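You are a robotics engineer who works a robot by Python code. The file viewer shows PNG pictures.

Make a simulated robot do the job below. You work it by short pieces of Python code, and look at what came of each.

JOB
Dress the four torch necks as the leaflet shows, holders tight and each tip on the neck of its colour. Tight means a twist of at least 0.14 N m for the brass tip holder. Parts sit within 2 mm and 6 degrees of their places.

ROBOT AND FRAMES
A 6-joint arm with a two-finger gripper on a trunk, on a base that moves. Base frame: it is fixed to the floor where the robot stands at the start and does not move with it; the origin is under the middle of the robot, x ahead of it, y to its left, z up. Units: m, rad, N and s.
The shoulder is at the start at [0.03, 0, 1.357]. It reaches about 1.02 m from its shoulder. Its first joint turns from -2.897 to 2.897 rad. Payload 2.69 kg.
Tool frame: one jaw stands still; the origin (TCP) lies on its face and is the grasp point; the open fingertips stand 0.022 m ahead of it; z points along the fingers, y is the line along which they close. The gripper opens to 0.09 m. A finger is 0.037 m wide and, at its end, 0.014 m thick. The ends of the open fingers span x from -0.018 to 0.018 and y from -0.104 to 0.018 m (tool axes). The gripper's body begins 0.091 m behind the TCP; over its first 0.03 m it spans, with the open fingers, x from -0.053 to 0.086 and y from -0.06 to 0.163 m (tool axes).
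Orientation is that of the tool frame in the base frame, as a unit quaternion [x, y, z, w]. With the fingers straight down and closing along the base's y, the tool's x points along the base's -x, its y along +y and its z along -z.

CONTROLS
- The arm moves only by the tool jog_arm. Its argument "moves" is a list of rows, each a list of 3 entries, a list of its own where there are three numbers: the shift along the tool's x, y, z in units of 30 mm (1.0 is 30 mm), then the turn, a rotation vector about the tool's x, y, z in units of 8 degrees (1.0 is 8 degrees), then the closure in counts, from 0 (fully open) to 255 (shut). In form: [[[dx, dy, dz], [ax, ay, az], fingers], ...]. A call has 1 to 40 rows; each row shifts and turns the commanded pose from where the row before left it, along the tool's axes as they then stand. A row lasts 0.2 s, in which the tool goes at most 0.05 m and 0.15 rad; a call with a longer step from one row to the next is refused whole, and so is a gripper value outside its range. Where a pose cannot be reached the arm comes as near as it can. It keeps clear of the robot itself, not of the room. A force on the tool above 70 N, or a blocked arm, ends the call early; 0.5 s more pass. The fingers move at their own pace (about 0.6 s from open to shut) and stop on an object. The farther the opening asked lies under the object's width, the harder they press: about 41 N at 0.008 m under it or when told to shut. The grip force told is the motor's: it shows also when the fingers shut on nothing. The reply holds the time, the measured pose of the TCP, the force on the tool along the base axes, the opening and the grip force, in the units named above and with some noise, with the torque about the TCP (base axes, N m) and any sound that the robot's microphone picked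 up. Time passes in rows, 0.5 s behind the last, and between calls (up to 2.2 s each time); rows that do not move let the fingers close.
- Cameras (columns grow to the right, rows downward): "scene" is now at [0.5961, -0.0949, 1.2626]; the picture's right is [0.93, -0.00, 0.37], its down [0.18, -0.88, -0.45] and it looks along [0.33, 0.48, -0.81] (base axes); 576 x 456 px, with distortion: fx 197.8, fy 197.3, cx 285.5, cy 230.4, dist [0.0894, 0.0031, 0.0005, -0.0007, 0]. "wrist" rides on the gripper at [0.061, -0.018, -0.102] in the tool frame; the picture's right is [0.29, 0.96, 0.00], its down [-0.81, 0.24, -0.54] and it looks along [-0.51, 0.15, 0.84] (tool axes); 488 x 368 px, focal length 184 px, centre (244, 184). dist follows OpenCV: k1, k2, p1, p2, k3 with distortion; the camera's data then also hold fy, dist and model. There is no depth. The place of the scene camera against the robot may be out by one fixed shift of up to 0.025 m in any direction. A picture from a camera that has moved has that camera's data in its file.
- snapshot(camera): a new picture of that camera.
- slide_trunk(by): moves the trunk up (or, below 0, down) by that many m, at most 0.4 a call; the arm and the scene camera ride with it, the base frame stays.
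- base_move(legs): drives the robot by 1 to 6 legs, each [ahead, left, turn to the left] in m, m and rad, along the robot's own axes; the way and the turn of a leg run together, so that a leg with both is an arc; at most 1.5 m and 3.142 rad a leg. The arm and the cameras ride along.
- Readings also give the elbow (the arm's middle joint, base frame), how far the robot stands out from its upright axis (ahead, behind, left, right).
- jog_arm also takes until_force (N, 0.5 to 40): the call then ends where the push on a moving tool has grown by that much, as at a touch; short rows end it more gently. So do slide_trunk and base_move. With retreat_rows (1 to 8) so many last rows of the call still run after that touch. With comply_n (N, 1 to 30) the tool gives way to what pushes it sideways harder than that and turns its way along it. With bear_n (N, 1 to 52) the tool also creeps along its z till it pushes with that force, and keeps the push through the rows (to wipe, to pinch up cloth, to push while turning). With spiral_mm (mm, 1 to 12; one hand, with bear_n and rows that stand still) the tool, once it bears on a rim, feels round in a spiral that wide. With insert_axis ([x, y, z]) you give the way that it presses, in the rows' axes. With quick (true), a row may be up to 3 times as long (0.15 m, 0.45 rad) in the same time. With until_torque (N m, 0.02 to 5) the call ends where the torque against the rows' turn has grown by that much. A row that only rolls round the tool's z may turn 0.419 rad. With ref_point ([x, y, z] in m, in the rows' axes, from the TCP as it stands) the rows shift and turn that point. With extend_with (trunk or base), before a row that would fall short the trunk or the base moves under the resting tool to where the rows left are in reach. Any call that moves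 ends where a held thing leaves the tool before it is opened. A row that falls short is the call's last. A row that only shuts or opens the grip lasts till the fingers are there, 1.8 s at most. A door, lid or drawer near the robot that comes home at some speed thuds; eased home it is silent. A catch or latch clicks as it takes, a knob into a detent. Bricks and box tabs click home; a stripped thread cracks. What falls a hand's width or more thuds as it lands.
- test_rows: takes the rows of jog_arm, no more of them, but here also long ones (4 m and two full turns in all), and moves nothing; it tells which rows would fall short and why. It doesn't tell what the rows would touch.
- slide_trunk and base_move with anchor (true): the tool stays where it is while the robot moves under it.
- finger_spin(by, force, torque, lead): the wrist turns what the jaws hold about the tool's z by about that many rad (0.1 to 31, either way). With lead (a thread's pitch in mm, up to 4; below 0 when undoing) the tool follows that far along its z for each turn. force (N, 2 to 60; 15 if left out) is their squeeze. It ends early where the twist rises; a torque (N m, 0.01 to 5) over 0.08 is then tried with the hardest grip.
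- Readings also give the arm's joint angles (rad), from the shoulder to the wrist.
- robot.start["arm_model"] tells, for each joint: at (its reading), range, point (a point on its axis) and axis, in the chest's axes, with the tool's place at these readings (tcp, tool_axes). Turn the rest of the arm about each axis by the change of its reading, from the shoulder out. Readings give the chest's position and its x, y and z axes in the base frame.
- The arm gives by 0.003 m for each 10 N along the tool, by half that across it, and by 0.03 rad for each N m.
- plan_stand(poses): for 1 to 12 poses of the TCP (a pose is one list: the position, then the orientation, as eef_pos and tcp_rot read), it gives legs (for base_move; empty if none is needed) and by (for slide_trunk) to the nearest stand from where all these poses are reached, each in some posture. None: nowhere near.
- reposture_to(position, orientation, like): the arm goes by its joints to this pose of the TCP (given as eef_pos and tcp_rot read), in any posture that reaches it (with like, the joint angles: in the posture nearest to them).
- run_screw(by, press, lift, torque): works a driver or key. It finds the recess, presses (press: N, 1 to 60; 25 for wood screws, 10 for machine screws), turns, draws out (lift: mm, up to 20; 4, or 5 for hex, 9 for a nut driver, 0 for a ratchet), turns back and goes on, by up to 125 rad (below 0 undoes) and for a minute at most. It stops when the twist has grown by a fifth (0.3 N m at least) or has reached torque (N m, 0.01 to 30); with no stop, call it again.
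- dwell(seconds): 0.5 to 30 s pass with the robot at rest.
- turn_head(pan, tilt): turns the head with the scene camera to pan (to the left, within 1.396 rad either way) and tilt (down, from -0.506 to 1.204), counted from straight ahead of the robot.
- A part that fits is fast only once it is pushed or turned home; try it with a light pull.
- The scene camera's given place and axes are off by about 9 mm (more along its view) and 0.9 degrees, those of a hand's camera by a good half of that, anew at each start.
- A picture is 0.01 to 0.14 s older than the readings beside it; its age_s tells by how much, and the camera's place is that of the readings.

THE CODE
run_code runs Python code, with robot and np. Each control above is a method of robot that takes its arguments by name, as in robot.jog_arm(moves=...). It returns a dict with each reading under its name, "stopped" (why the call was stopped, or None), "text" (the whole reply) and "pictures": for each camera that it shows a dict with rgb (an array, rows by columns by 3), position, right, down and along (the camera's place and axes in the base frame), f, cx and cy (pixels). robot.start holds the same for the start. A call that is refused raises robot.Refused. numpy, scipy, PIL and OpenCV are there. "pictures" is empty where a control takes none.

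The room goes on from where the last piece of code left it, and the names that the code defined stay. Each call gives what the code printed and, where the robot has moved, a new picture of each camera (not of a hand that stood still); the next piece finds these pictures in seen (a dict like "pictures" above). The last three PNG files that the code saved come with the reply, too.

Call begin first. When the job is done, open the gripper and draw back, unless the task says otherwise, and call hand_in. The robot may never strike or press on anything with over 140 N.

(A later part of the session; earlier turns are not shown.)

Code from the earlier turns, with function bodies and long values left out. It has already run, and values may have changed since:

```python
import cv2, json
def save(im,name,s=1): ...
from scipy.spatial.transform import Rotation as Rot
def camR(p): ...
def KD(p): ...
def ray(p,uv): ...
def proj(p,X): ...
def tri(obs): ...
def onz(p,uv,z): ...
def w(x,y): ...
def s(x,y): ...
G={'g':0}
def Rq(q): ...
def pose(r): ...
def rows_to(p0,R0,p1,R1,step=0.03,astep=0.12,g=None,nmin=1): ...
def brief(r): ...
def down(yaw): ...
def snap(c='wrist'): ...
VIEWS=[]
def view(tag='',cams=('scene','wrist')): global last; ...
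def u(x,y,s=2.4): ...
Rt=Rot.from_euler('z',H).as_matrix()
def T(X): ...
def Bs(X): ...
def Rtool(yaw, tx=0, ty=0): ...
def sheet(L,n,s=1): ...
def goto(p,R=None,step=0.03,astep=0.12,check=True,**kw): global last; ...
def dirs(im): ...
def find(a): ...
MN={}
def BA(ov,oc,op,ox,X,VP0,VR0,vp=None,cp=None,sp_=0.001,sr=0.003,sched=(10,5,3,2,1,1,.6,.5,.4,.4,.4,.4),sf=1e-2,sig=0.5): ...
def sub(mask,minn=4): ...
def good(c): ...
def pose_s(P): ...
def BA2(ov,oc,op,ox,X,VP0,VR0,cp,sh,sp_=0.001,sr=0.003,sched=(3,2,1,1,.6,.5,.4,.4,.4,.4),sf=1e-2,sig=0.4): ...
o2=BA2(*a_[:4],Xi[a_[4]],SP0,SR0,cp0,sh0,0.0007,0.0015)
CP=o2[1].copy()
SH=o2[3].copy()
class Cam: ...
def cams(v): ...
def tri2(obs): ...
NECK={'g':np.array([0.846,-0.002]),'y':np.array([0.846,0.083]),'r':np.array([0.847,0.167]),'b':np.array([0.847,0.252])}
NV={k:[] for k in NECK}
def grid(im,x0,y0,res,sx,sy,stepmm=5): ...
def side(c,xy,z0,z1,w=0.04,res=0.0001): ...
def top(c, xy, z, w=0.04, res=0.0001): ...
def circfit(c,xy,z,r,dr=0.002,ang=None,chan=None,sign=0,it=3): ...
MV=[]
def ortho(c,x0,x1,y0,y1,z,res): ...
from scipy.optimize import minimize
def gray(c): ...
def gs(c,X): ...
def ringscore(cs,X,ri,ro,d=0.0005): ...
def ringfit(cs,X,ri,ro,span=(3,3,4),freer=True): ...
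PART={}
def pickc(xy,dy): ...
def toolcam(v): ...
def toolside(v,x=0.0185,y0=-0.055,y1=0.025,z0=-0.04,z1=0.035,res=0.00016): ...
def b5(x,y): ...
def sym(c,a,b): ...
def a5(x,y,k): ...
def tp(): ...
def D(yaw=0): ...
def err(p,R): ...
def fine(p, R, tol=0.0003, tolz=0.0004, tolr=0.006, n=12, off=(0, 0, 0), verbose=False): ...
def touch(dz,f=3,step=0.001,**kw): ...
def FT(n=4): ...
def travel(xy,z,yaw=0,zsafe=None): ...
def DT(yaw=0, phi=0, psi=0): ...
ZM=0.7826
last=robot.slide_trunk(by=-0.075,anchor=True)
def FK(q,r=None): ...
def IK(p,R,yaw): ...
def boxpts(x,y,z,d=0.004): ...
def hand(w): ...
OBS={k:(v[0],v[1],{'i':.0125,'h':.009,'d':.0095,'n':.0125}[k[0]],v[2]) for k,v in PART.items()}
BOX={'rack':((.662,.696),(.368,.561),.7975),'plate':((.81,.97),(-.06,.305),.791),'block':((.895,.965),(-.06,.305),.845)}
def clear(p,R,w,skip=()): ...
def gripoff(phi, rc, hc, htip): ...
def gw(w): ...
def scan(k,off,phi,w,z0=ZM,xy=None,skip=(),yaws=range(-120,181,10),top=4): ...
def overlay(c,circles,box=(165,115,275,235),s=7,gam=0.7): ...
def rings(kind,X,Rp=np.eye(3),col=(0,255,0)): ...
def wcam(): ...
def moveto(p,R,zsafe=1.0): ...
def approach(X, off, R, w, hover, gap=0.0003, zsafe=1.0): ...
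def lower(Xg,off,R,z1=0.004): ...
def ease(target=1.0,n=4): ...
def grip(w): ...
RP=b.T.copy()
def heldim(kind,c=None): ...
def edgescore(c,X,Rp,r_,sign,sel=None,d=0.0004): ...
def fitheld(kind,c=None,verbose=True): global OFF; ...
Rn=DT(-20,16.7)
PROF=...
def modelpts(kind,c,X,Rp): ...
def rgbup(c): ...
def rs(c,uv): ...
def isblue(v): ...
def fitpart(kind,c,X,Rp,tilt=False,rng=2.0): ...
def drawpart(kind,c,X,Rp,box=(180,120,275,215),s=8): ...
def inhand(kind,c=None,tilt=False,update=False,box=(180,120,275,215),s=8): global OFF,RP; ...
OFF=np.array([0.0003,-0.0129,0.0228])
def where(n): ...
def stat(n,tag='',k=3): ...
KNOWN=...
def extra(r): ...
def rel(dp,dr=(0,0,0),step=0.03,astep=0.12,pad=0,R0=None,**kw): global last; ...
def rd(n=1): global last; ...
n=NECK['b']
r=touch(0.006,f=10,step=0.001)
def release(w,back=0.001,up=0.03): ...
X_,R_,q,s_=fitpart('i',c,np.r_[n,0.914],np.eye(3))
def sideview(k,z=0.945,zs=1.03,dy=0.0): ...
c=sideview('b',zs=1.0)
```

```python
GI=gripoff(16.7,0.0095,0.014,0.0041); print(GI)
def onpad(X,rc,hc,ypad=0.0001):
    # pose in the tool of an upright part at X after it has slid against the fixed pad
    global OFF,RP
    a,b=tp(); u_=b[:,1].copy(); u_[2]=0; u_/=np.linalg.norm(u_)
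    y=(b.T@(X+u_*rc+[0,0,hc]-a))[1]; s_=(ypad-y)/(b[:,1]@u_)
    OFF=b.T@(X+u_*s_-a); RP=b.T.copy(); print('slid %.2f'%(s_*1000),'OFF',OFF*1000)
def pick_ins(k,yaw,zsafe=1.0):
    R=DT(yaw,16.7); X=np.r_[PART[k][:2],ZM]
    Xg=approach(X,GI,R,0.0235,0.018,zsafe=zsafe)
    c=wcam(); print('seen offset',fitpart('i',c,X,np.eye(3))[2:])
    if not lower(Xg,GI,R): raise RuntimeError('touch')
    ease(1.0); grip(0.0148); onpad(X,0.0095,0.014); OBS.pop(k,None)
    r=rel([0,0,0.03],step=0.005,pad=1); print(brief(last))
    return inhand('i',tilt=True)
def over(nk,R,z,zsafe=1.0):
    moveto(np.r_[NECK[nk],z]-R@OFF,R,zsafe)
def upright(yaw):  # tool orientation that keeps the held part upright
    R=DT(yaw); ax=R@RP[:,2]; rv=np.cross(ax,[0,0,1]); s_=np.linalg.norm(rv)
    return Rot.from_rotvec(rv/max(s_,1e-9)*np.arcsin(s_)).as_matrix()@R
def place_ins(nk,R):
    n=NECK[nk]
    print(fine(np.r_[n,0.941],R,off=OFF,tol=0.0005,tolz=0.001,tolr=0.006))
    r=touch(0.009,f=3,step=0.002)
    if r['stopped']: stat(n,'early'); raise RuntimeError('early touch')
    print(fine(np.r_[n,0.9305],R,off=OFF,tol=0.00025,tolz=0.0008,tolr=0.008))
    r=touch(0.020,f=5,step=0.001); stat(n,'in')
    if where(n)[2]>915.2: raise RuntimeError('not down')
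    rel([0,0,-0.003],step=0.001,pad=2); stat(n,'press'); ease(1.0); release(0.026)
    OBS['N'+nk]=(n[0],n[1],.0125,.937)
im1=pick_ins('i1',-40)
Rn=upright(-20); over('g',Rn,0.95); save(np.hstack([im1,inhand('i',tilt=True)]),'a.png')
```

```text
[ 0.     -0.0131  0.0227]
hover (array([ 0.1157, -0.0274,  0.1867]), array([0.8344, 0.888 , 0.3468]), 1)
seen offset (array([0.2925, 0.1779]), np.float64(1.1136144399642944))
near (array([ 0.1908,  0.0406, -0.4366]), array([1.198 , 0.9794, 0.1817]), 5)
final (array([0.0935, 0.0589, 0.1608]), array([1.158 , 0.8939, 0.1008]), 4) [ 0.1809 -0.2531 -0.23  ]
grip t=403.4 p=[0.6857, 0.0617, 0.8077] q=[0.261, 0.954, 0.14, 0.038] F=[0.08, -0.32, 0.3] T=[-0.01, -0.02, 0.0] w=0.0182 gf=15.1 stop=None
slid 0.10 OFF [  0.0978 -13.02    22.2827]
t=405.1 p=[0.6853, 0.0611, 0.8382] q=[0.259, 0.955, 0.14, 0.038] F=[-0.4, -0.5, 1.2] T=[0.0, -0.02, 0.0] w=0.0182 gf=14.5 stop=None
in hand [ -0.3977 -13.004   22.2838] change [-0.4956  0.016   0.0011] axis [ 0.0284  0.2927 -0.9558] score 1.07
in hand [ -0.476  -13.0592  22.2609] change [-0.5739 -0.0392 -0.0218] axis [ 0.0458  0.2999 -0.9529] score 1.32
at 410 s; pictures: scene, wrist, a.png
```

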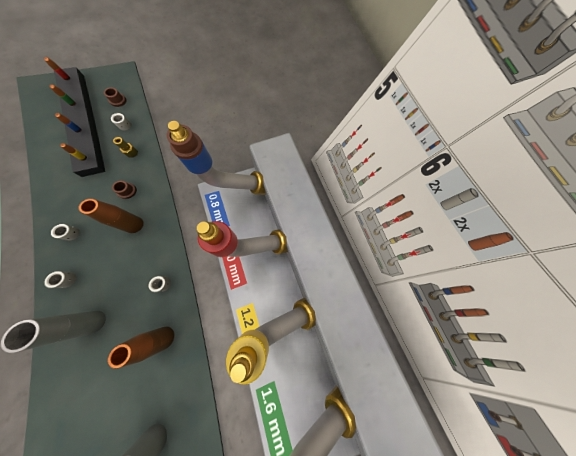

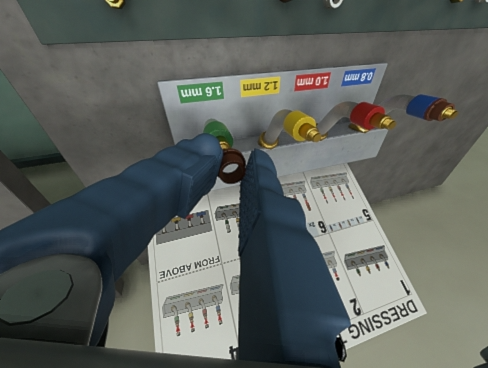

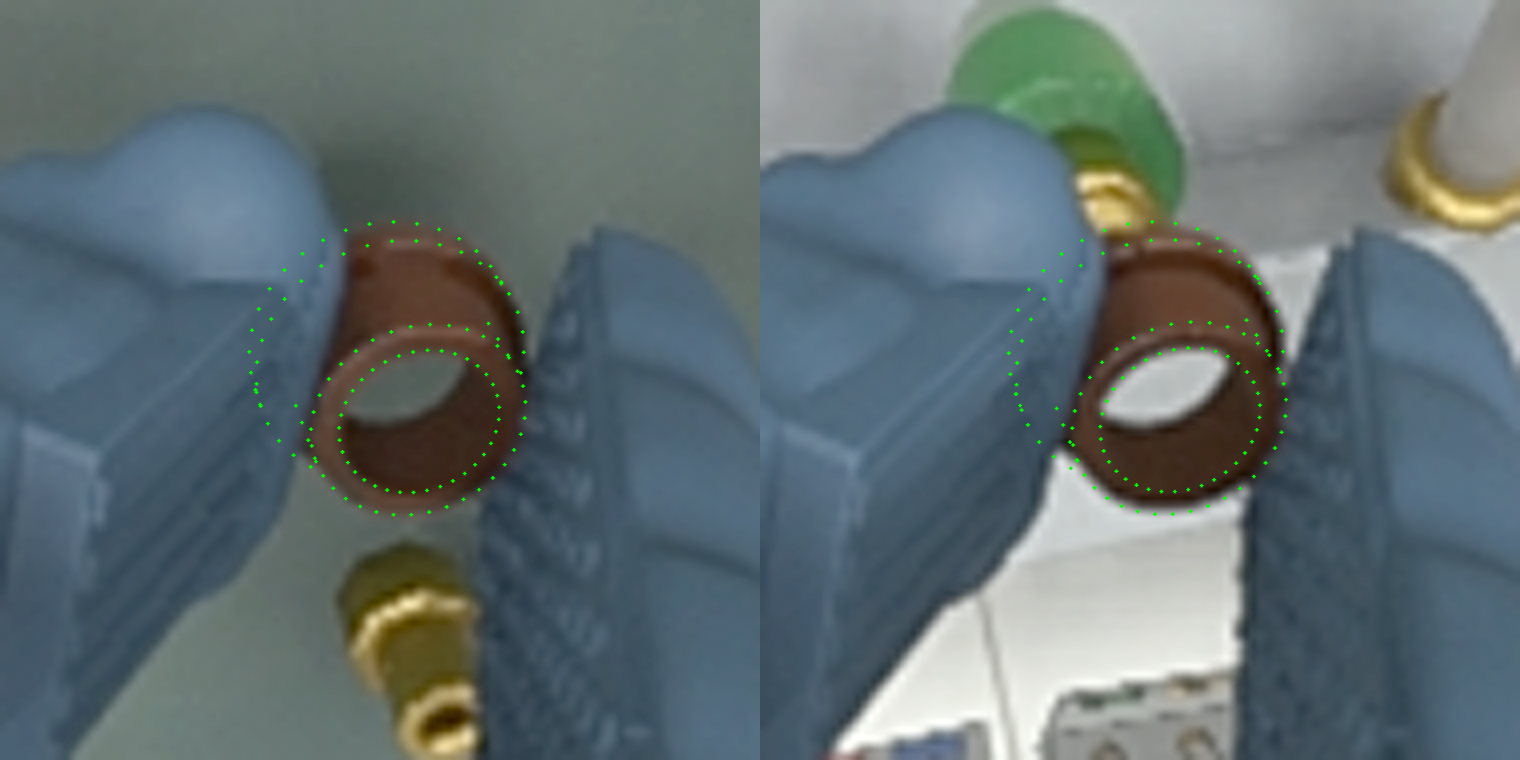

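```python
place_ins('g',Rn)
im1=pick_ins('i3',120)
Rn=upright(-20); over('r',Rn,0.95); save(np.hstack([im1,inhand('i',tilt=True)]),'a.png')
```

```text
(array([ 0.174 , -0.1305,  0.2208]), array([-1.9615,  0.6999, -2.4918]), 2)
(array([ 0.0633, -0.1221,  0.0342]), array([-2.0351,  0.8679, -2.4573]), 2)
in [ -0.33  -0.39 914.52] F [0.5 0.5 1.6] T [-0.01 -0.01  0.01] w 0.0182 14.4 
press [ -0.3   -0.37 914.44] F [-1.6 -0.5  7.3] T [-0.09  0.1   0.  ] w 0.0182 14.2 
released [ 0.1  0.  -0.4] None t=428.1 p=[0.8361, 0.1402, 0.9696] q=[0.09, 0.985, 0.146, 0.013] F=[-0.3, -0.1, 1.1] T=[-0.03, -0.01, 0.01] w=0.0255 gf=0.2 stop=None
hover (array([-0.0472,  0.4884,  0.0287]), array([-0.3214, -1.6541, -1.4737]), 2)
seen offset (array([-0.2225, -0.0161]), np.float64(1.316787838935852))
near (array([ 0.0379,  0.1018, -0.3952]), array([-0.3622, -1.4171, -1.4187]), 3)
final (array([-0.3947, -0.2187,  0.037 ]), array([-0.2069, -1.6784, -1.4849]), 6) [-0.2614 -0.0477  0.02  ]
grip t=447.3 p=[0.6489, 0.4364, 0.809] q=[0.895, -0.422, -0.06, 0.13] F=[0.06, -0.16, 0.1] T=[0.01, -0.01, -0.01] w=0.0175 gf=12.0 stop=None
slid 0.05 OFF [  0.2711 -12.9564  23.4804]
t=448.9 p=[0.6488, 0.4377, 0.8396] q=[0.895, -0.422, -0.06, 0.129] F=[0.8, 0.2, 0.2] T=[-0.02, -0.01, 0.0] w=0.0175 gf=12.4 stop=None
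in hand [  0.0056 -13.1707  23.4044] change [-0.2655 -0.2143 -0.076 ] axis [ 0.0189  0.3306 -0.9436] score 1.18
in hand [  0.0007 -12.9703  23.4663] change [-0.2703 -0.0139 -0.0142] axis [ 0.0361  0.3114 -0.9496] score 1.29
at 457 s; pictures: scene, wrist, a.png
```

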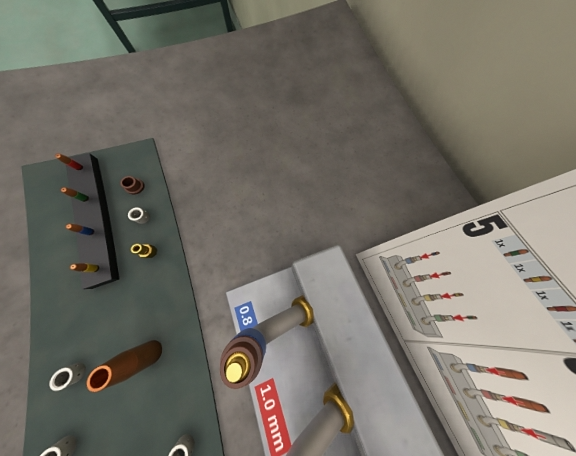

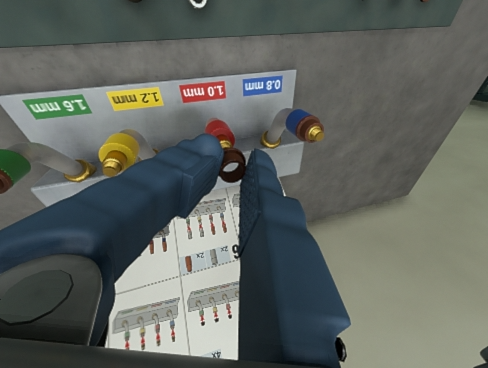

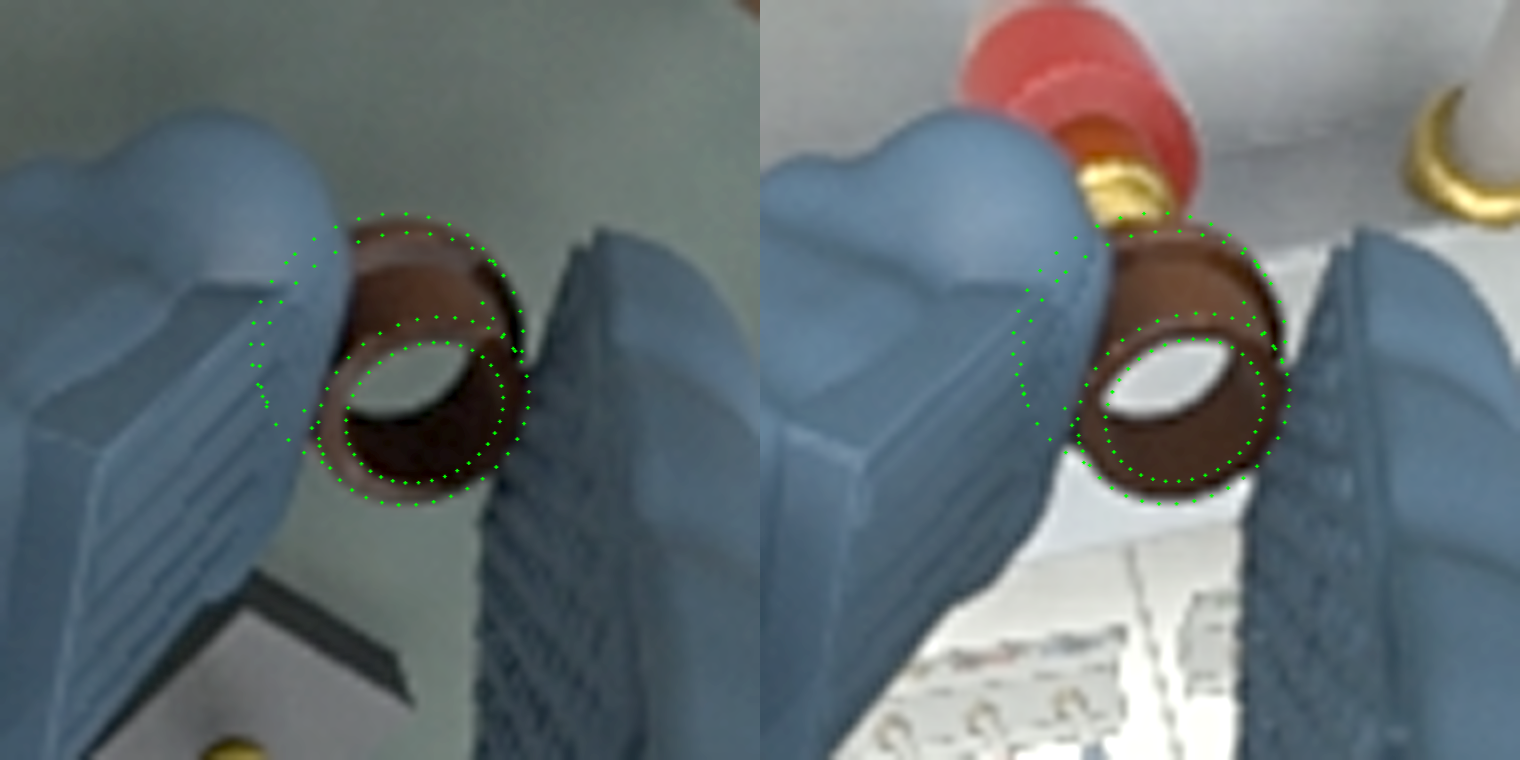

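```python
place_ins('r',Rn)
im1=pick_ins('i4',176)
Rn=upright(-20); over('y',Rn,0.95); save(np.hstack([im1,inhand('i',tilt=True)]),'a.png')
```

```text
(array([-0.2509, -0.2023, -0.504 ]), array([-3.3895, -1.1322, -0.4553]), 1)
(array([ 0.0372, -0.126 , -0.2232]), array([-3.2506, -1.2798, -0.8364]), 1)
in [  0.07   0.1  914.43] F [-0.7 -0.7  1.3] T [-0.    0.03  0.01] w 0.0175 12.3 
press [  0.05   0.1  914.37] F [0.  1.3 7.3] T [0.02 0.03 0.  ] w 0.0175 12.5 
released [ 0.  -0.1  0. ] None t=475.4 p=[0.8092, 0.3089, 0.9719] q=[0.091, 0.986, 0.143, 0.012] F=[0.4, -0.6, 0.0] T=[0.01, 0.02, -0.02] w=0.0254 gf=0.2 stop=None
hover (array([ 0.2723, -0.0414,  0.1183]), array([ 0.1347, -1.4114, -4.3839]), 2)
seen offset (array([ 0.0191, -0.0101]), np.float64(1.279907464981079))
near (array([-0.1388,  0.1702,  0.4699]), array([-1.0852,  1.2378, -4.1716]), 7)
final (array([-0.2749, -0.0339,  0.017 ]), array([-2.5622,  0.7465, -4.4724]), 3) [-0.8567  0.9435  1.54  ]
grip t=496.7 p=[0.6423, 0.6025, 0.8074] q=[0.988, 0.05, 0.006, 0.144] F=[-0.23, 0.23, 0.08] T=[0.0, -0.02, 0.01] w=0.0181 gf=16.2 stop=None
slid 0.65 OFF [ -0.225  -13.0135  22.457 ]
t=498.2 p=[0.6424, 0.6034, 0.8377] q=[0.988, 0.05, 0.006, 0.143] F=[-0.3, -0.9, -0.3] T=[0.02, -0.01, 0.0] w=0.0181 gf=16.0 stop=None
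in hand [ -0.7829 -12.8852  22.4931] change [-0.5579  0.1283  0.0361] axis [ 0.0107  0.3094 -0.9509] score 1.35
in hand [ -0.5353 -13.132   22.4137] change [-0.3102 -0.1185 -0.0433] axis [ 0.0349  0.3093 -0.9503] score 1.32
at 509 s; pictures: scene, wrist, a.png
```

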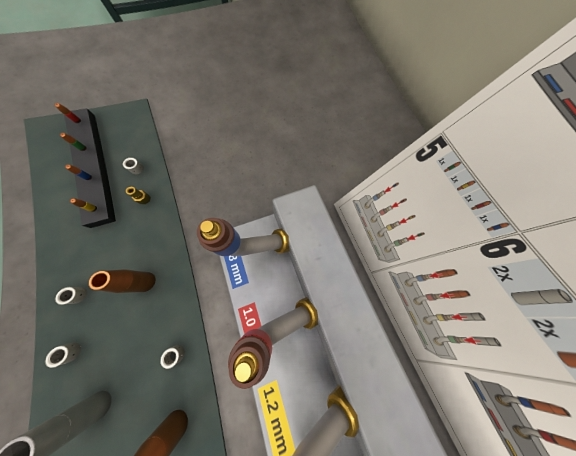

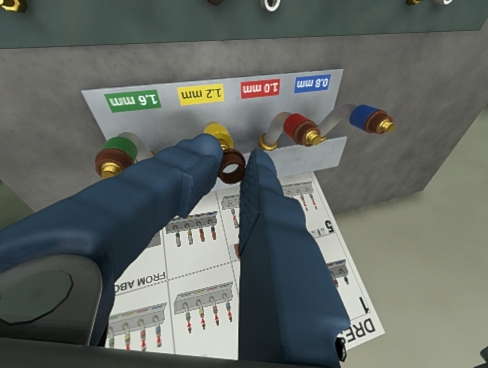

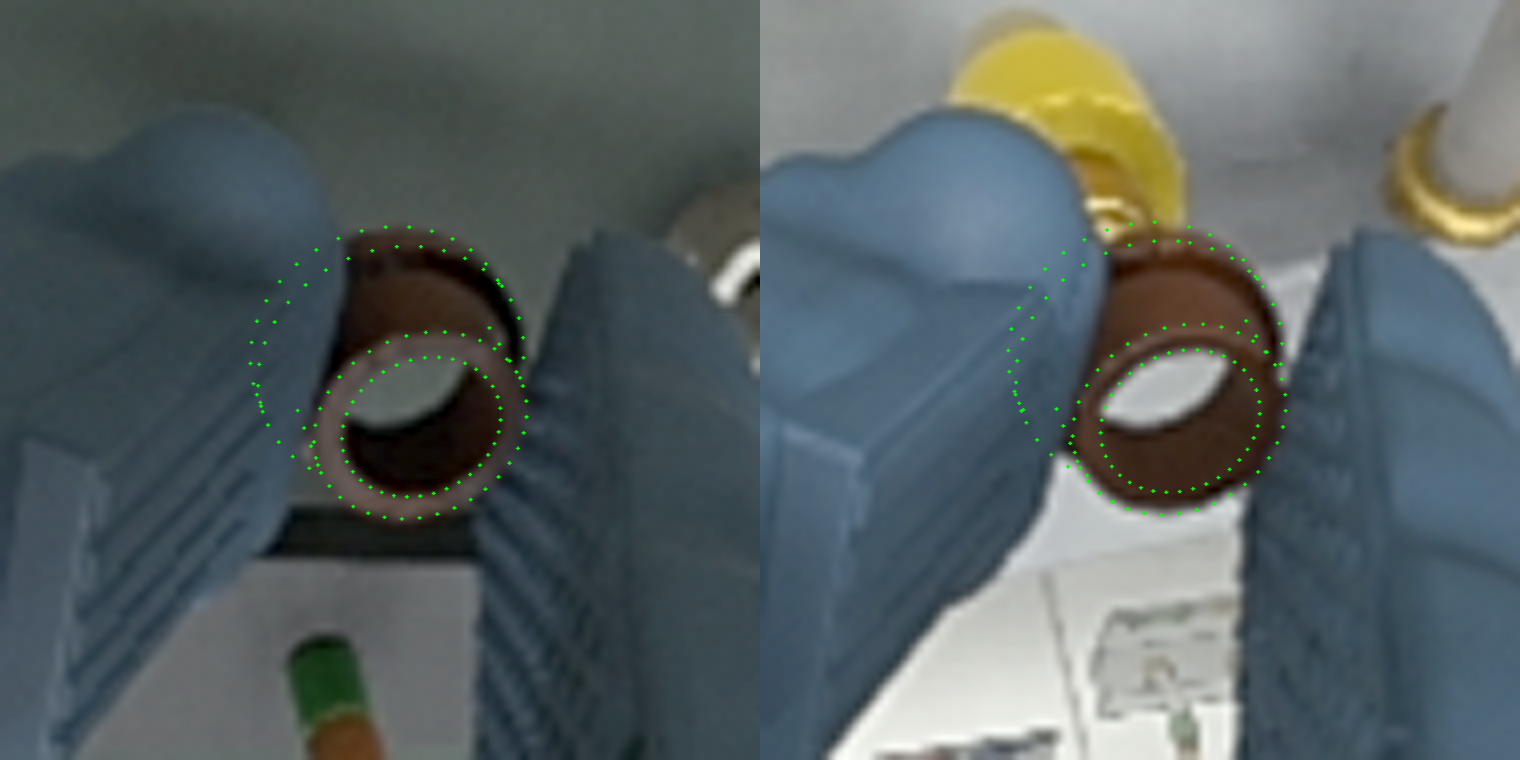

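```python
place_ins('y',Rn)
save(np.hstack([side(sideview(k,zs=1.0),NECK[k],0.895,0.945) for k in 'bryg']),'a.png')
CAMO=MN['scene'][0]+CP[0,:3]
def campose(xy,z,yaw):
    R=D(yaw); return np.r_[xy,z]-T(SH)-R@CAMO,R
def bestcam(xy,z,yaws=(0,-30,30,-60,60,-90,90,120,150,170),need=15):
    for yaw in yaws:
        p,R=campose(xy,z,yaw); cl=clear(p,R,0.025); q=IK(p,R,yaw)[0]
        if cl[0][0]>=need and q[4]>0.45 and q[2]<2.45 and abs(q[5])<2.8: return p,R,yaw,cl
HV={}
for k in ('h1','h2','h3','h4'): print(k,bestcam(PART[k][:2],0.885))
```

```text
(array([-0.1115, -0.3542,  0.1073]), array([ 0.2426,  0.8761, -1.2872]), 2)
(array([-0.1449,  0.0355, -0.7695]), array([ 0.0134,  0.885 , -1.2839]), 1)
in [  0.05  -0.4  914.54] F [-0.6  0.5  1.4] T [ 0.04 -0.06  0.01] w 0.0181 15.3 
press [  0.09  -0.2  914.47] F [1.5 0.1 7.3] T [ 0.04  0.   -0.02] w 0.0181 15.6 
released [ 0.2  0.1 -0.3] None t=527.4 p=[0.8232, 0.2256, 0.9688] q=[0.09, 0.985, 0.145, 0.014] F=[0.0, 0.9, 0.2] T=[-0.02, 0.0, -0.04] w=0.0262 gf=0.1 stop=None
h1 (array([ 0.7   , -0.2576,  0.8303]), array([[-1.,  0.,  0.],
       [ 0.,  1.,  0.],
       [ 0.,  0., -1.]]), 0, [(94, 'Ng'), (107, 'h1')])
h2 (array([ 0.734 , -0.205 ,  0.8303]), array([[-1.,  0.,  0.],
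       [ 0.,  1.,  0.],
       [ 0.,  0., -1.]]), 0, [(35, 'Ng'), (57, 'h1')])
h3 (array([ 0.6474, -0.1218,  0.8303]), array([[-1.,  0.,  0.],
       [ 0.,  1.,  0.],
       [ 0.,  0., -1.]]), 0, [(27, 'h1'), (69, 'h2')])
h4 (array([0.6132, 0.3725, 0.8303]), array([[-0.,  1.,  0.],
       [ 1.,  0.,  0.],
       [ 0.,  0., -1.]]), -90, [(35, 'rack'), (42, 'ty')])
at 536 s; pictures: scene, wrist, a.png
```

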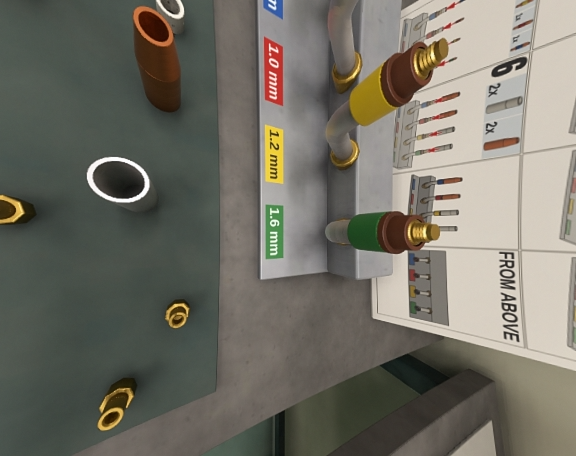

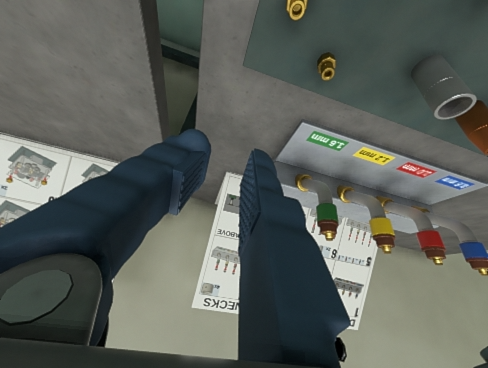

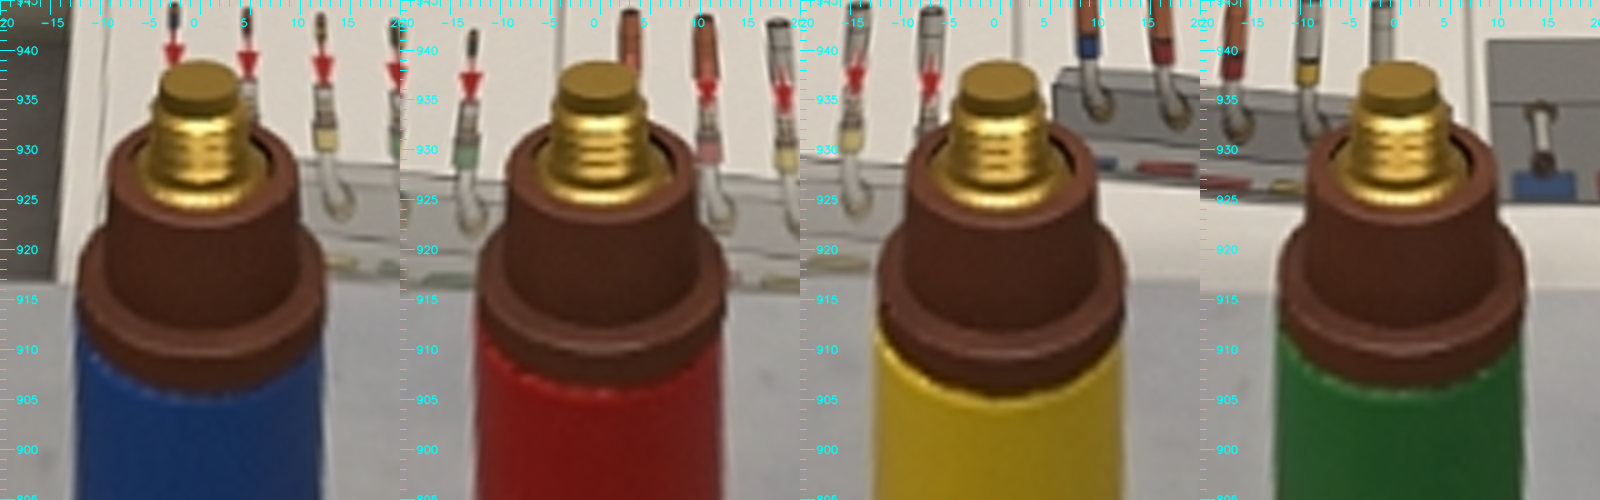

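```python
cA=cams(VIEWS[0])[0]; cB=cams(VIEWS[5])[0]; cC=cams(MV[0])[0]
save(np.hstack([cv2.resize(c.rgb[256:456,150:400],None,fx=2.4,fy=2.4,interpolation=cv2.INTER_CUBIC) for c in (cA,cB,cC)]),'a.png')
XT=T(o2[2]); m=(XT[:,1]<-0.22); print(XT[m].round(3)[:30])
```

```text
[[ 0.957 -0.281  0.851]
 [ 0.984 -0.414  0.896]
 [ 0.957 -0.281  0.851]]
at 536 s; pictures: a.png
```

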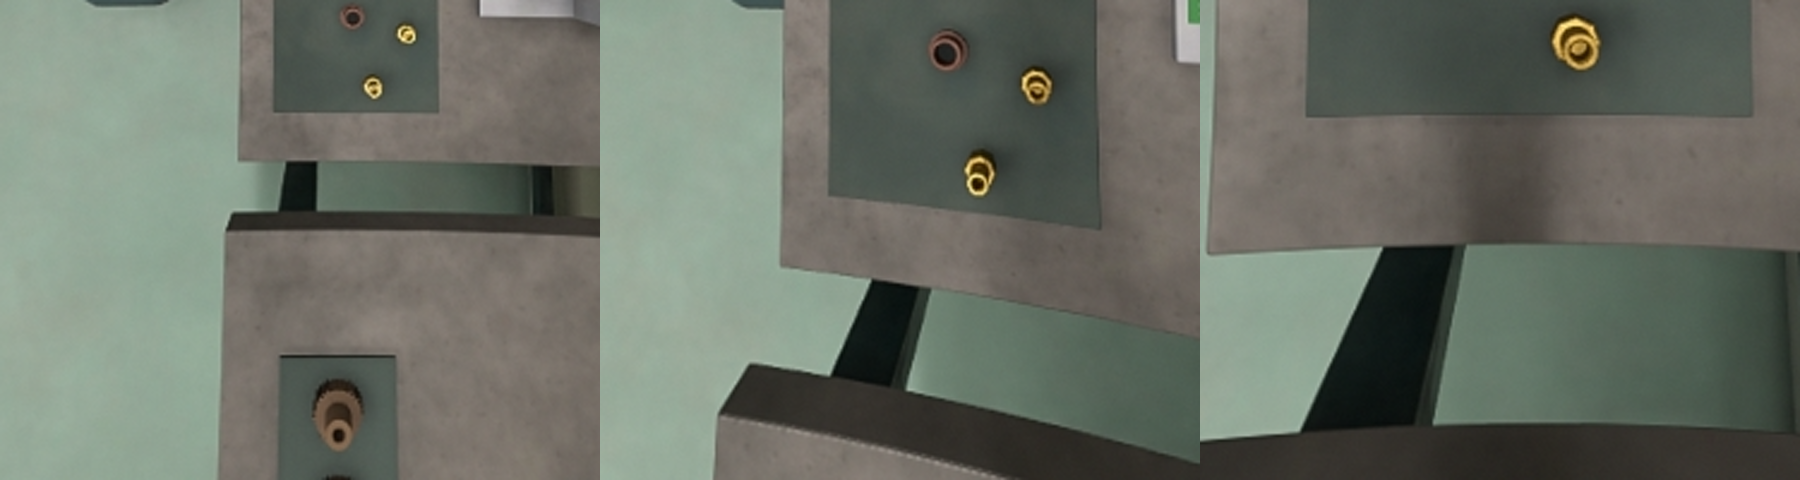

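```python
f=lambda x,y,k:(150+(x-600*k+.5)/2.4-.5,256+(y+.5)/2.4-.5)
Xc,e_=tri2([(cA,f(227,231,0)),(cB,f(719,414,1))]); print(Xc,e_)
BOX['bench2']=((0.56,1.2),(-1.2,Xc[1]+0.003),Xc[2]+0.003)
L=[]
for k in ('h1','h2','h3','h4'):
    p,R,yaw,cl=bestcam(PART[k][:2],0.885,need=20) or bestcam(PART[k][:2],0.91,need=20); print(k,p,yaw,cl)
    moveto(p,R,zsafe=0.97 if k!='h1' else 0.98); c=cams(view('top '+k))[0]; HV[k]=c
    L.append(top(c,PART[k][:2],0.7946,w=0.03,res=0.000075))
save(np.hstack(L),'a.png')
```

```text
[ 0.5669 -0.2352  0.8398] [0.07, 0.13]
h1 [ 0.5816 -0.144   0.8303] -90 [(65, 'bench2'), (86, 'Ng')]
h2 [ 0.6324 -0.1491  0.8303] -60 [(34, 'bench2'), (48, 'h1')]
h3 [ 0.6474 -0.1218  0.8303] 0 [(27, 'h1'), (50, 'bench2')]
h4 [0.6132 0.3725 0.8303] -90 [(35, 'rack'), (42, 'ty')]
at 564 s; pictures: scene, wrist, a.png
```

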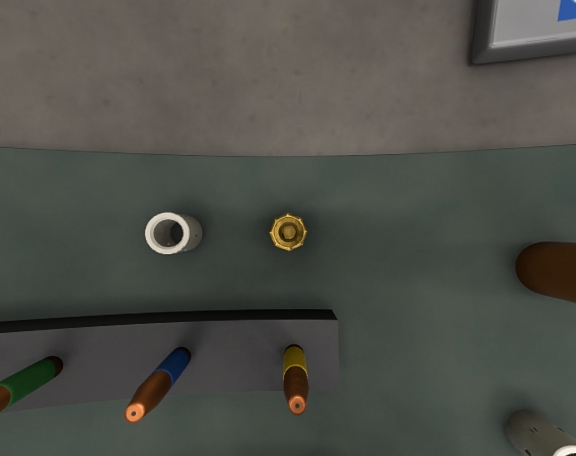

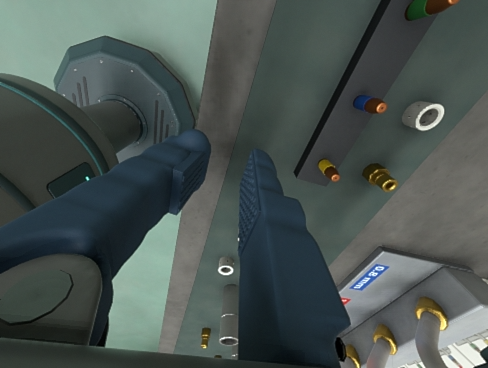

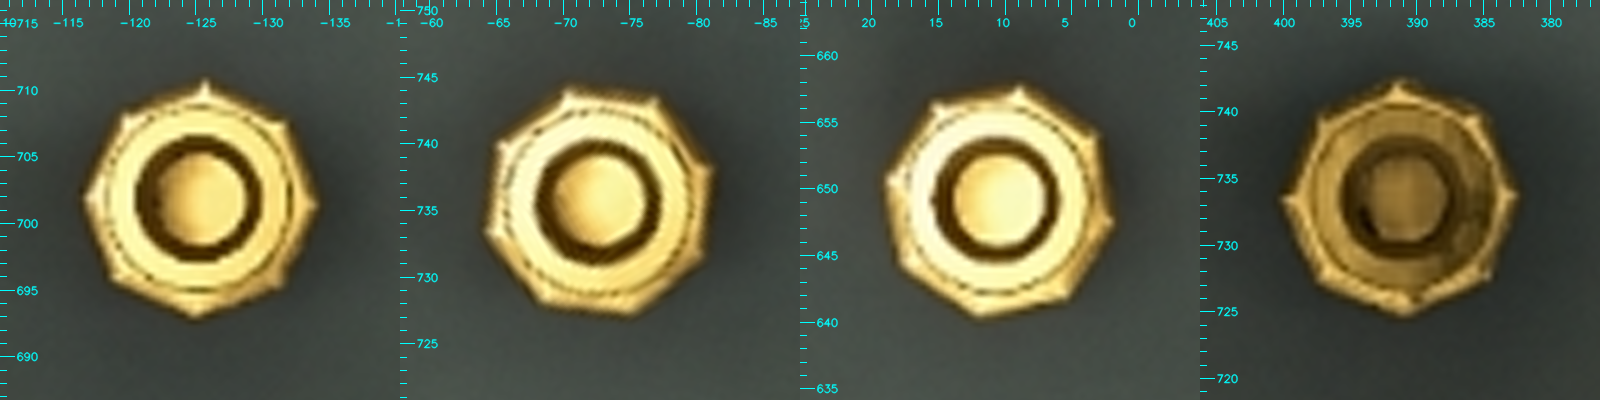

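```python
FLAT={}
for k,c in HV.items():
    def sc(q):
        th=np.radians(q[2]+45*np.arange(8)); n_=np.c_[np.cos(th),np.sin(th),0*th]; t_=np.c_[-np.sin(th),np.cos(th),0*th]
        P=np.r_[q[:2]/1000,0.794]+t_[:,None]*np.linspace(-.003,.003,7)[None,:,None]
        return (gs(c,P+n_[:,None]*(q[3]/1000-.0004))-gs(c,P+n_[:,None]*(q[3]/1000+.0004))).mean()
    q0=np.r_[PART[k][:2]*1000,{'h1':20,'h2':38.5,'h3':12.3,'h4':23.5}[k],8.0]
    f=minimize(lambda q:-sc(q),q0,method='Nelder-Mead',options=dict(initial_simplex=q0+np.r_[np.zeros((1,4)),np.diag([.3,.3,3,.2])]))
    print(k,f.x,PART[k][:2]*1000); FLAT[k]=f.x[2]; PART[k][:2]=f.x[:2]/1000
GH=gripoff(0,0.008,0.006,0.0006); print(GH)
for k in HV: scan(k,GH,0,0.023,yaws=[round(FLAT[k]+45*j,1) for j in range(-3,4)],top=3)
```

```text
h1 [ 701.5698 -125.2968   20.098     8.0296] [ 701.765  -125.3214]
h2 [735.4917 -72.6549  38.2942   7.9918] [735.7858 -72.7571]
h3 [648.9335  10.4818  11.4596   8.0652] [649.158   10.3938]
h4 [733.2016 391.1592  25.7818   7.9814] [733.3865 391.2745]
[ 0.    -0.008  0.023]
h1 ([(24, 'h2'), (45, 'bench2')], np.float64(20.1), array([ 0.48,  0.56,  1.81,  0.  ,  0.78, -0.84]))
h1 ([(35, 'h2'), (51, 'bench2')], np.float64(65.1), array([ 0.49,  0.55,  1.81,  0.  ,  0.78, -1.63]))
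h1 ([(34, 'h2'), (51, 'bench2')], np.float64(-114.9), array([0.49, 0.58, 1.76, 0.  , 0.8 , 1.51]))
h2 ([(32, 'h1'), (41, 'Ng')], np.float64(38.3), array([ 0.37,  0.57,  1.78,  0.  ,  0.79, -1.04]))
h2 ([(22, 'h1'), (35, 'plate')], np.float64(128.3), array([ 0.39,  0.58,  1.77,  0.  ,  0.8 , -2.63]))
h2 ([(18, 'Ng'), (29, 'h1')], np.float64(83.3), array([ 0.38,  0.57,  1.78,  0.  ,  0.79, -1.84]))
h3 ([(27, 'ng1'), (39, 'i2')], np.float64(11.5), array([ 0.26,  0.38,  2.13,  0.  ,  0.64, -0.47]))
h3 ([(10, 'ng1'), (33, 'i2')], np.float64(-33.5), array([0.26, 0.39, 2.11, 0.  , 0.65, 0.32]))
h3 ([(7, 'ng1'), (34, 'i2')], np.float64(56.5), array([ 0.27,  0.37,  2.14,  0.  ,  0.63, -1.26]))
h4 ([(11, 'rack'), (16, 'd4')], np.float64(25.8), array([-0.48,  0.62,  1.68,  0.  ,  0.84,  0.03]))
h4 ([(9, 'rack'), (18, 'd4')], np.float64(-19.2), array([-0.48,  0.63,  1.66,  0.  ,  0.85,  0.81]))
h4 ([(9, 'rack'), (17, 'ty')], np.float64(70.8), array([-0.48,  0.61,  1.7 ,  0.  ,  0.83, -0.76]))
at 564 s; pictures: none, as the robot has not moved
```

```python
OBS.pop('i2',None)
def pick(k,kind,yaw,off,phi,w,wg,rc,hc,hover,zsafe=1.0,X=None,lift=0.03,box=(180,120,275,215)):
    R=DT(yaw,phi); X=np.r_[PART[k][:2],ZM] if X is None else X
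    Xg=approach(X,off,R,w,hover,zsafe=zsafe)
    c=wcam(); print('seen offset',fitpart(kind,c,X,np.eye(3))[2:])
    if not lower(Xg,off,R): raise RuntimeError('touch')
    ease(0.5); im0=drawpart(kind,wcam(),X,np.eye(3),box); grip(wg); onpad(X,rc,hc); OBS.pop(k,None)
    im1=inhand(kind,tilt=True,box=box)
    if lift: r=rel([0,0,lift],step=0.005,pad=1); print(brief(last))
    return [im0,im1,inhand(kind,tilt=True,box=box)]
L=pick('h3','h',FLAT['h3'],GH,0,0.022,0.0105,0.008,0.006,0.030,zsafe=0.96,box=(200,135,265,215)); save(np.hstack(L),'a.png')
```

```text
hover (array([ 0.0736,  0.1034, -0.6242]), array([2.427 , 0.2305, 1.5485]), 5)
seen offset (array([-0.734 , -0.3389]), np.float64(1.42716383934021))
near (array([ 0.2108, -0.1678, -0.8855]), array([ 2.1782, -0.1272,  1.5482]), 1)
final (array([-0.259 , -0.0881,  0.2293]), array([ 2.1361, -0.5304,  1.5478]), 2) [ 0.0871 -0.0246 -0.22  ]
grip t=581.7 p=[0.6365, 0.1232, 0.8052] q=[-0.181, 0.983, -0.001, -0.002] F=[-0.53, 0.54, 0.82] T=[-0.01, 0.02, -0.01] w=0.0151 gf=19.9 stop=None
slid 0.44 OFF [ 0.5982 -7.8934 22.5639]
in hand [ 0.3279 -8.9927 22.5521] change [-0.2702 -1.0994 -0.0118] axis [ 0.0025  0.0386 -0.9993] score 1.30
t=583.3 p=[0.6353, 0.1235, 0.8339] q=[-0.181, 0.983, -0.001, -0.001] F=[0.2, -0.1, -0.3] T=[0.0, 0.0, -0.01] w=0.0151 gf=19.9 stop=None
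in hand [ 0.1246 -8.4577 22.5633] change [-0.4736 -0.5644 -0.0006] axis [ 0.0029 -0.0012 -1.    ] score 1.35
at 583 s; pictures: scene, wrist, a.png
```

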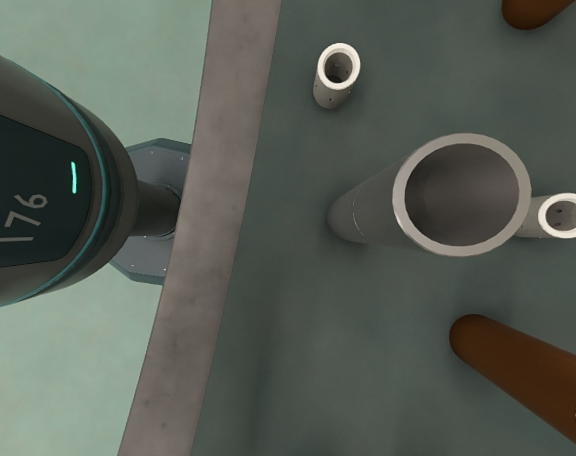

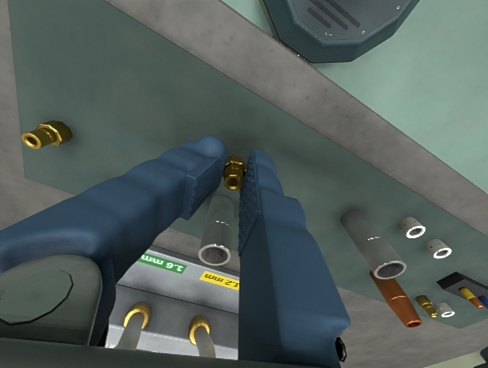

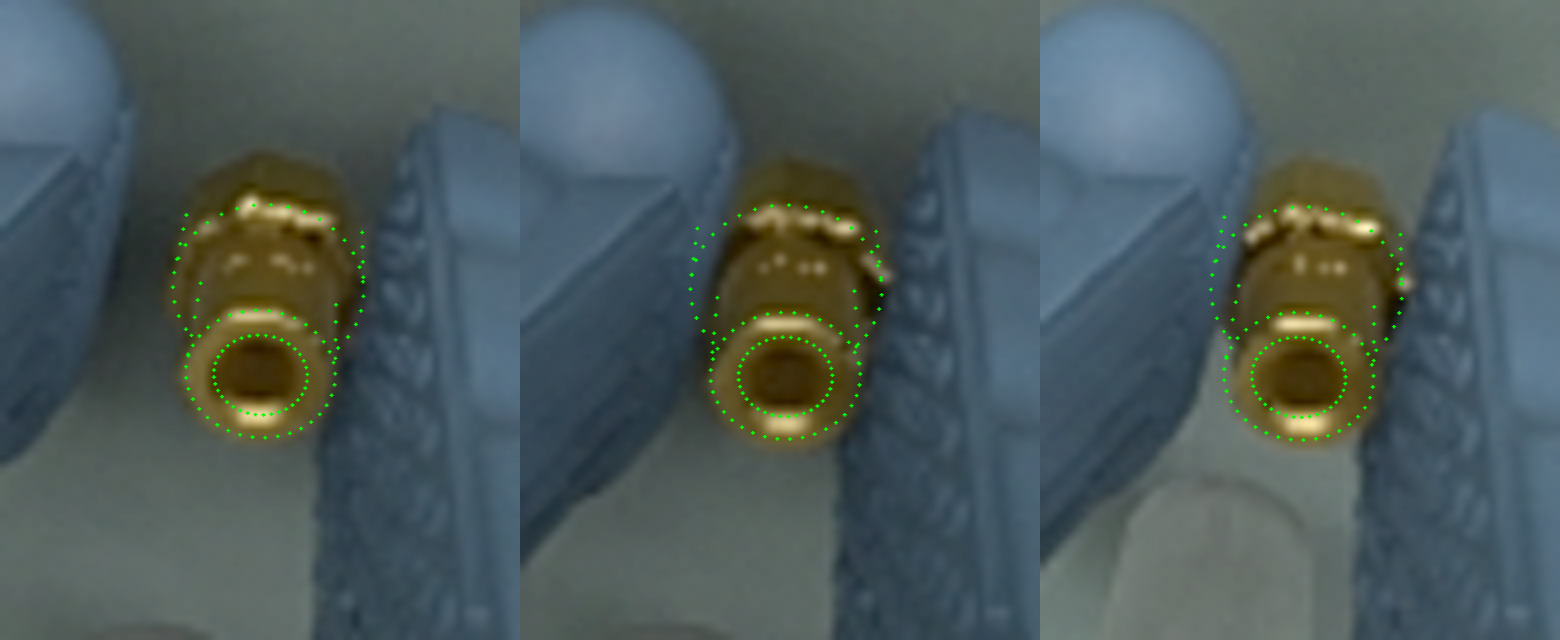

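```python
OFF[1]=-0.0080; OFF[0]=0.0005
n=NECK['b']; Rn=upright(150)
over('b',Rn,0.95); print(last['joint angles'])
im1=inhand('h',tilt=True,box=(200,125,265,215))
print(fine(np.r_[n,0.9395],Rn,off=OFF,tol=0.00025,tolz=0.0008,tolr=0.005))
r=touch(0.012,f=3,step=0.001); print(r['stopped']); stat(n,'touch')
im2=inhand('h',tilt=True,box=(200,125,265,215)); save(np.hstack([im1,im2]),'a.png')
```

```text
[-0.183, 0.576, 0.0, 1.267, -0.002, 1.299, -2.436]
in hand [ 0.157 -7.63  22.55 ] change [-0.343  0.37  -0.014] axis [-0.0366 -0.0104 -0.9993] score 1.86
(array([0.0481, 0.0375, 0.2099]), array([ 0.9779,  1.5163, -2.7581]), 12)
stopped in row 7: the force on the tool changed by as much as was asked; the commanded pose now lies on the row's line, as far along as the tool got
touch [ -0.34  -0.01 934.6 ] F [-2.   1.3  1.2] T [-0.    0.09  0.  ] w 0.015 18.7 
in hand [ 1.134  -7.1068 22.5463] change [ 0.634   0.8932 -0.0176] axis [-0.0211 -0.0433 -0.9988] score 1.84
at 601 s; pictures: scene, wrist, a.png
```

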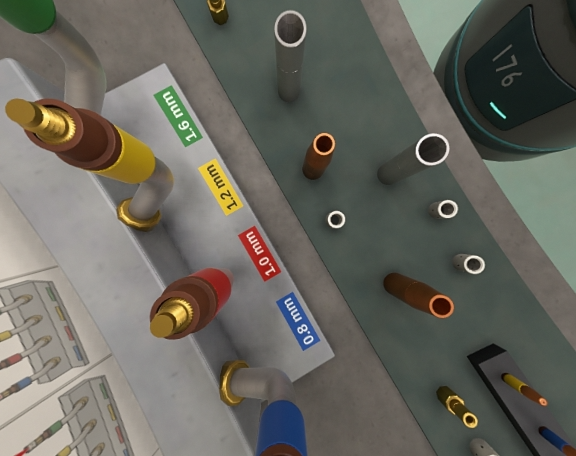

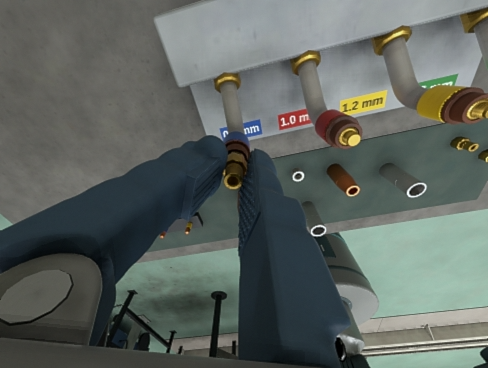

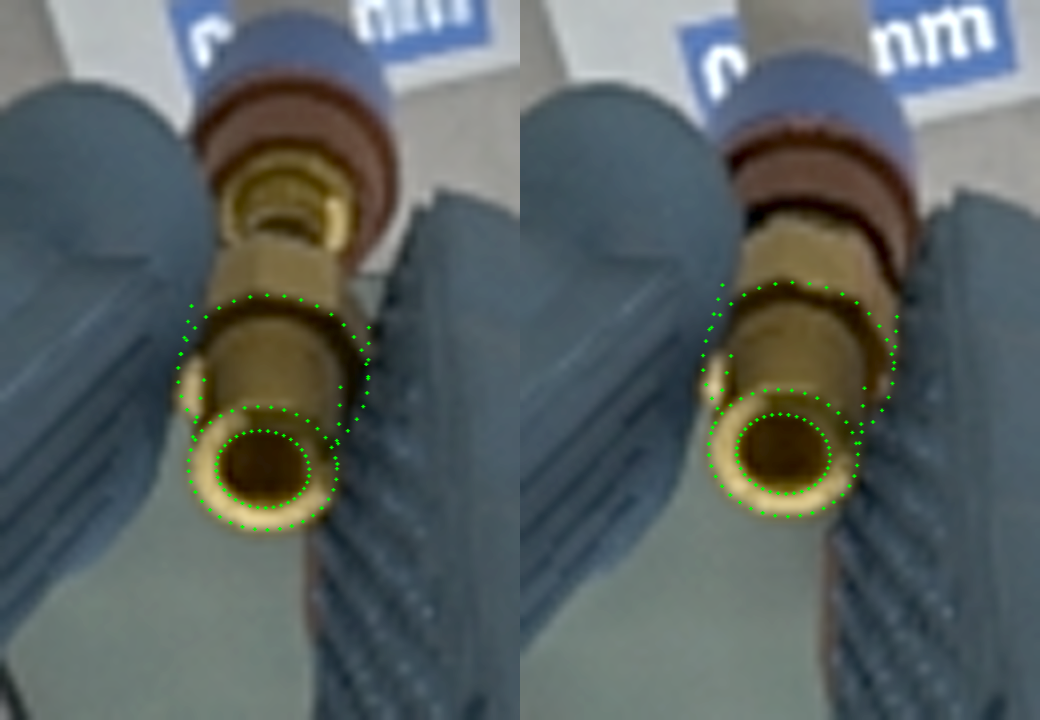

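```python
def onaxis(kind,n,z0,c=None,box=(200,125,265,215),rng=2.0):
    c=wcam() if c is None else c
    X_,R_,q,s_=fitpart(kind,c,np.r_[n,z0],np.eye(3),rng=rng); h=PROF[kind][-1][1]
    d=X_+[0,0,h]-c.o; t=((np.array(n)-c.o[:2])@d[:2])/(d[:2]@d[:2]); P=c.o+t*d
    print('on axis: bottom z %.2f, off %.2f, score %.2f'%((P[2]-h)*1000,np.linalg.norm(P[:2]-n)*1000,s_))
    return P[2]-h,drawpart(kind,c,P-[0,0,h],np.eye(3),box)
z,im=onaxis('h',n,0.934); stat(n,'now',6); save(im,'a.png')
```

```text
on axis: bottom z 934.93, off 0.02, score 1.84
now [ -0.3    0.03 934.55] F [-2.1  1.4  1.1] T [-0.06  0.06  0.03] w 0.015 18.7
at 602 s; pictures: scene, wrist, a.png
```

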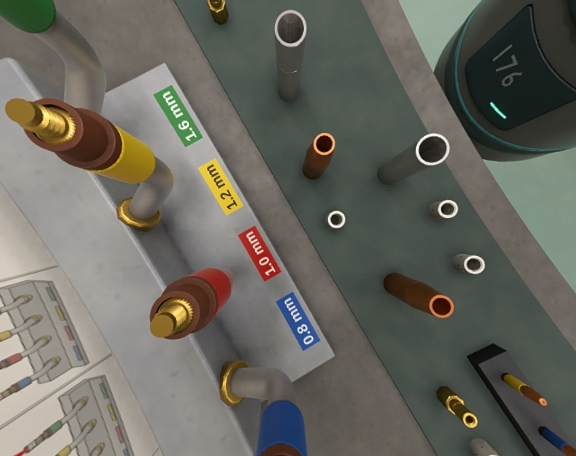

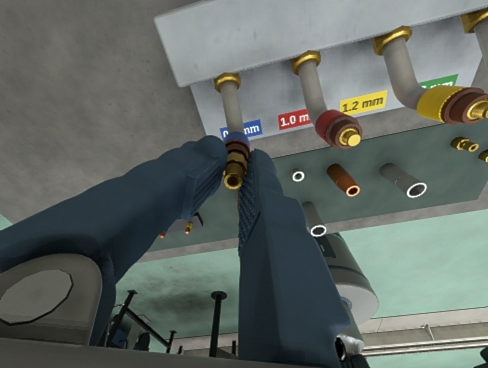

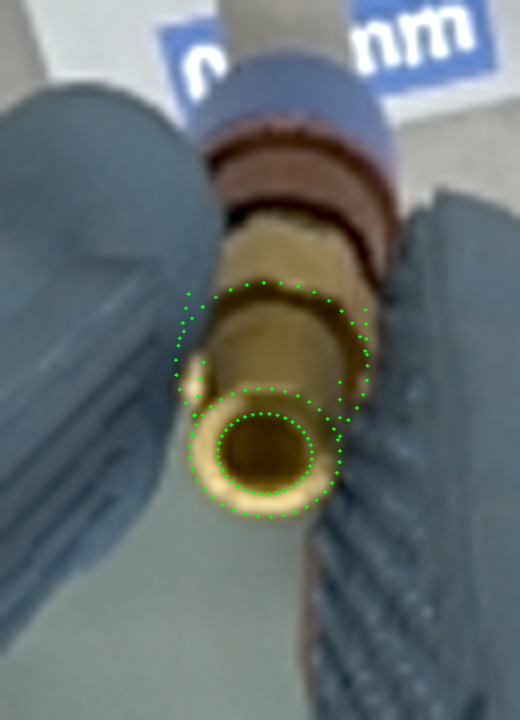

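```python
def yawnow():
    b=tp()[1]; return np.degrees(np.arctan2(-b[0,1],b[1,1]))
def turn(deg,dz=0.0,dxy=(0,0),astep=0.14,pad=0,**kw):
    # clockwise from above by deg, about the vertical through the held part
    global last
    a,b=tp(); k=int(np.ceil(abs(np.radians(deg))/astep)); ax=b.T@np.array([0,0,-1.]); rows=[]; R=b.copy()
    for i in range(k):
        d=R.T@np.array([dxy[0],dxy[1],dz])/k
        rows.append([[float(x) for x in d/0.03],[float(x) for x in ax*np.radians(deg)/k/np.radians(8)],G['g']]); R=R@Rot.from_rotvec(ax*np.radians(deg)/k).as_matrix()
    rows+=[[[0,0,0],[0,0,0],G['g']]]*pad
    last=robot.jog_arm(moves=rows,ref_point=[float(x) for x in OFF],**kw); extra(last); return last
def twist(n,k=4,reps=1):
    out=[]
    for i in range(reps):
        F,Tq=FT(k); a,b=tp(); out.append((Tq+np.cross(a-np.r_[n,a[2]],F))[2])
    return F,float(np.mean(out))
def log(n,tag=''):
    F,tz=twist(n); print(tag,'yaw %.1f'%yawnow(),where(n).round(2),'F',F.round(1),'twist %.3f'%tz,'w',last['gripper_width'],last['grasp_force']); return F,tz
rel([0,0,-0.001],pad=1); log(n,'preload')
for i in range(5):
    F,_=FT(3); r=turn(58,dz=-0.00022+(F[2]-4)*0.0002,dxy=F[:2]*0.0001,until_torque=0.2); print(r['stopped']); log(n)
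z,im=onaxis('h',n,where(n)[2]/1000); save(im,'a.png')
```

```text
preload yaw 150.2 [ -0.28   0.06 934.61] F [-2.1  1.3  3. ] twist 0.010 w 0.015 18.4
None
 yaw 92.1 [ -0.12   0.29 934.42] F [-0.8  0.4  3.1] twist 0.027 w 0.0142 18.0
None
 yaw 34.2 [  0.16   0.29 934.1 ] F [ 2.9 -0.8  3.6] twist 0.032 w 0.0148 18.5
None
 yaw -23.8 [  0.36   0.08 933.94] F [-1.3 -2.3  5.2] twist 0.010 w 0.0144 18.1
None
 yaw -82.0 [  0.19  -0.22 933.72] F [-1.6 -1.7  3.5] twist 0.036 w 0.0145 18.2
None
 yaw -140.0 [ -0.12  -0.28 933.49] F [-0.2 -1.5  3.5] twist 0.021 w 0.0145 17.7
on axis: bottom z 933.40, off 0.08, score 2.09
at 622 s; pictures: scene, wrist, a.png
```

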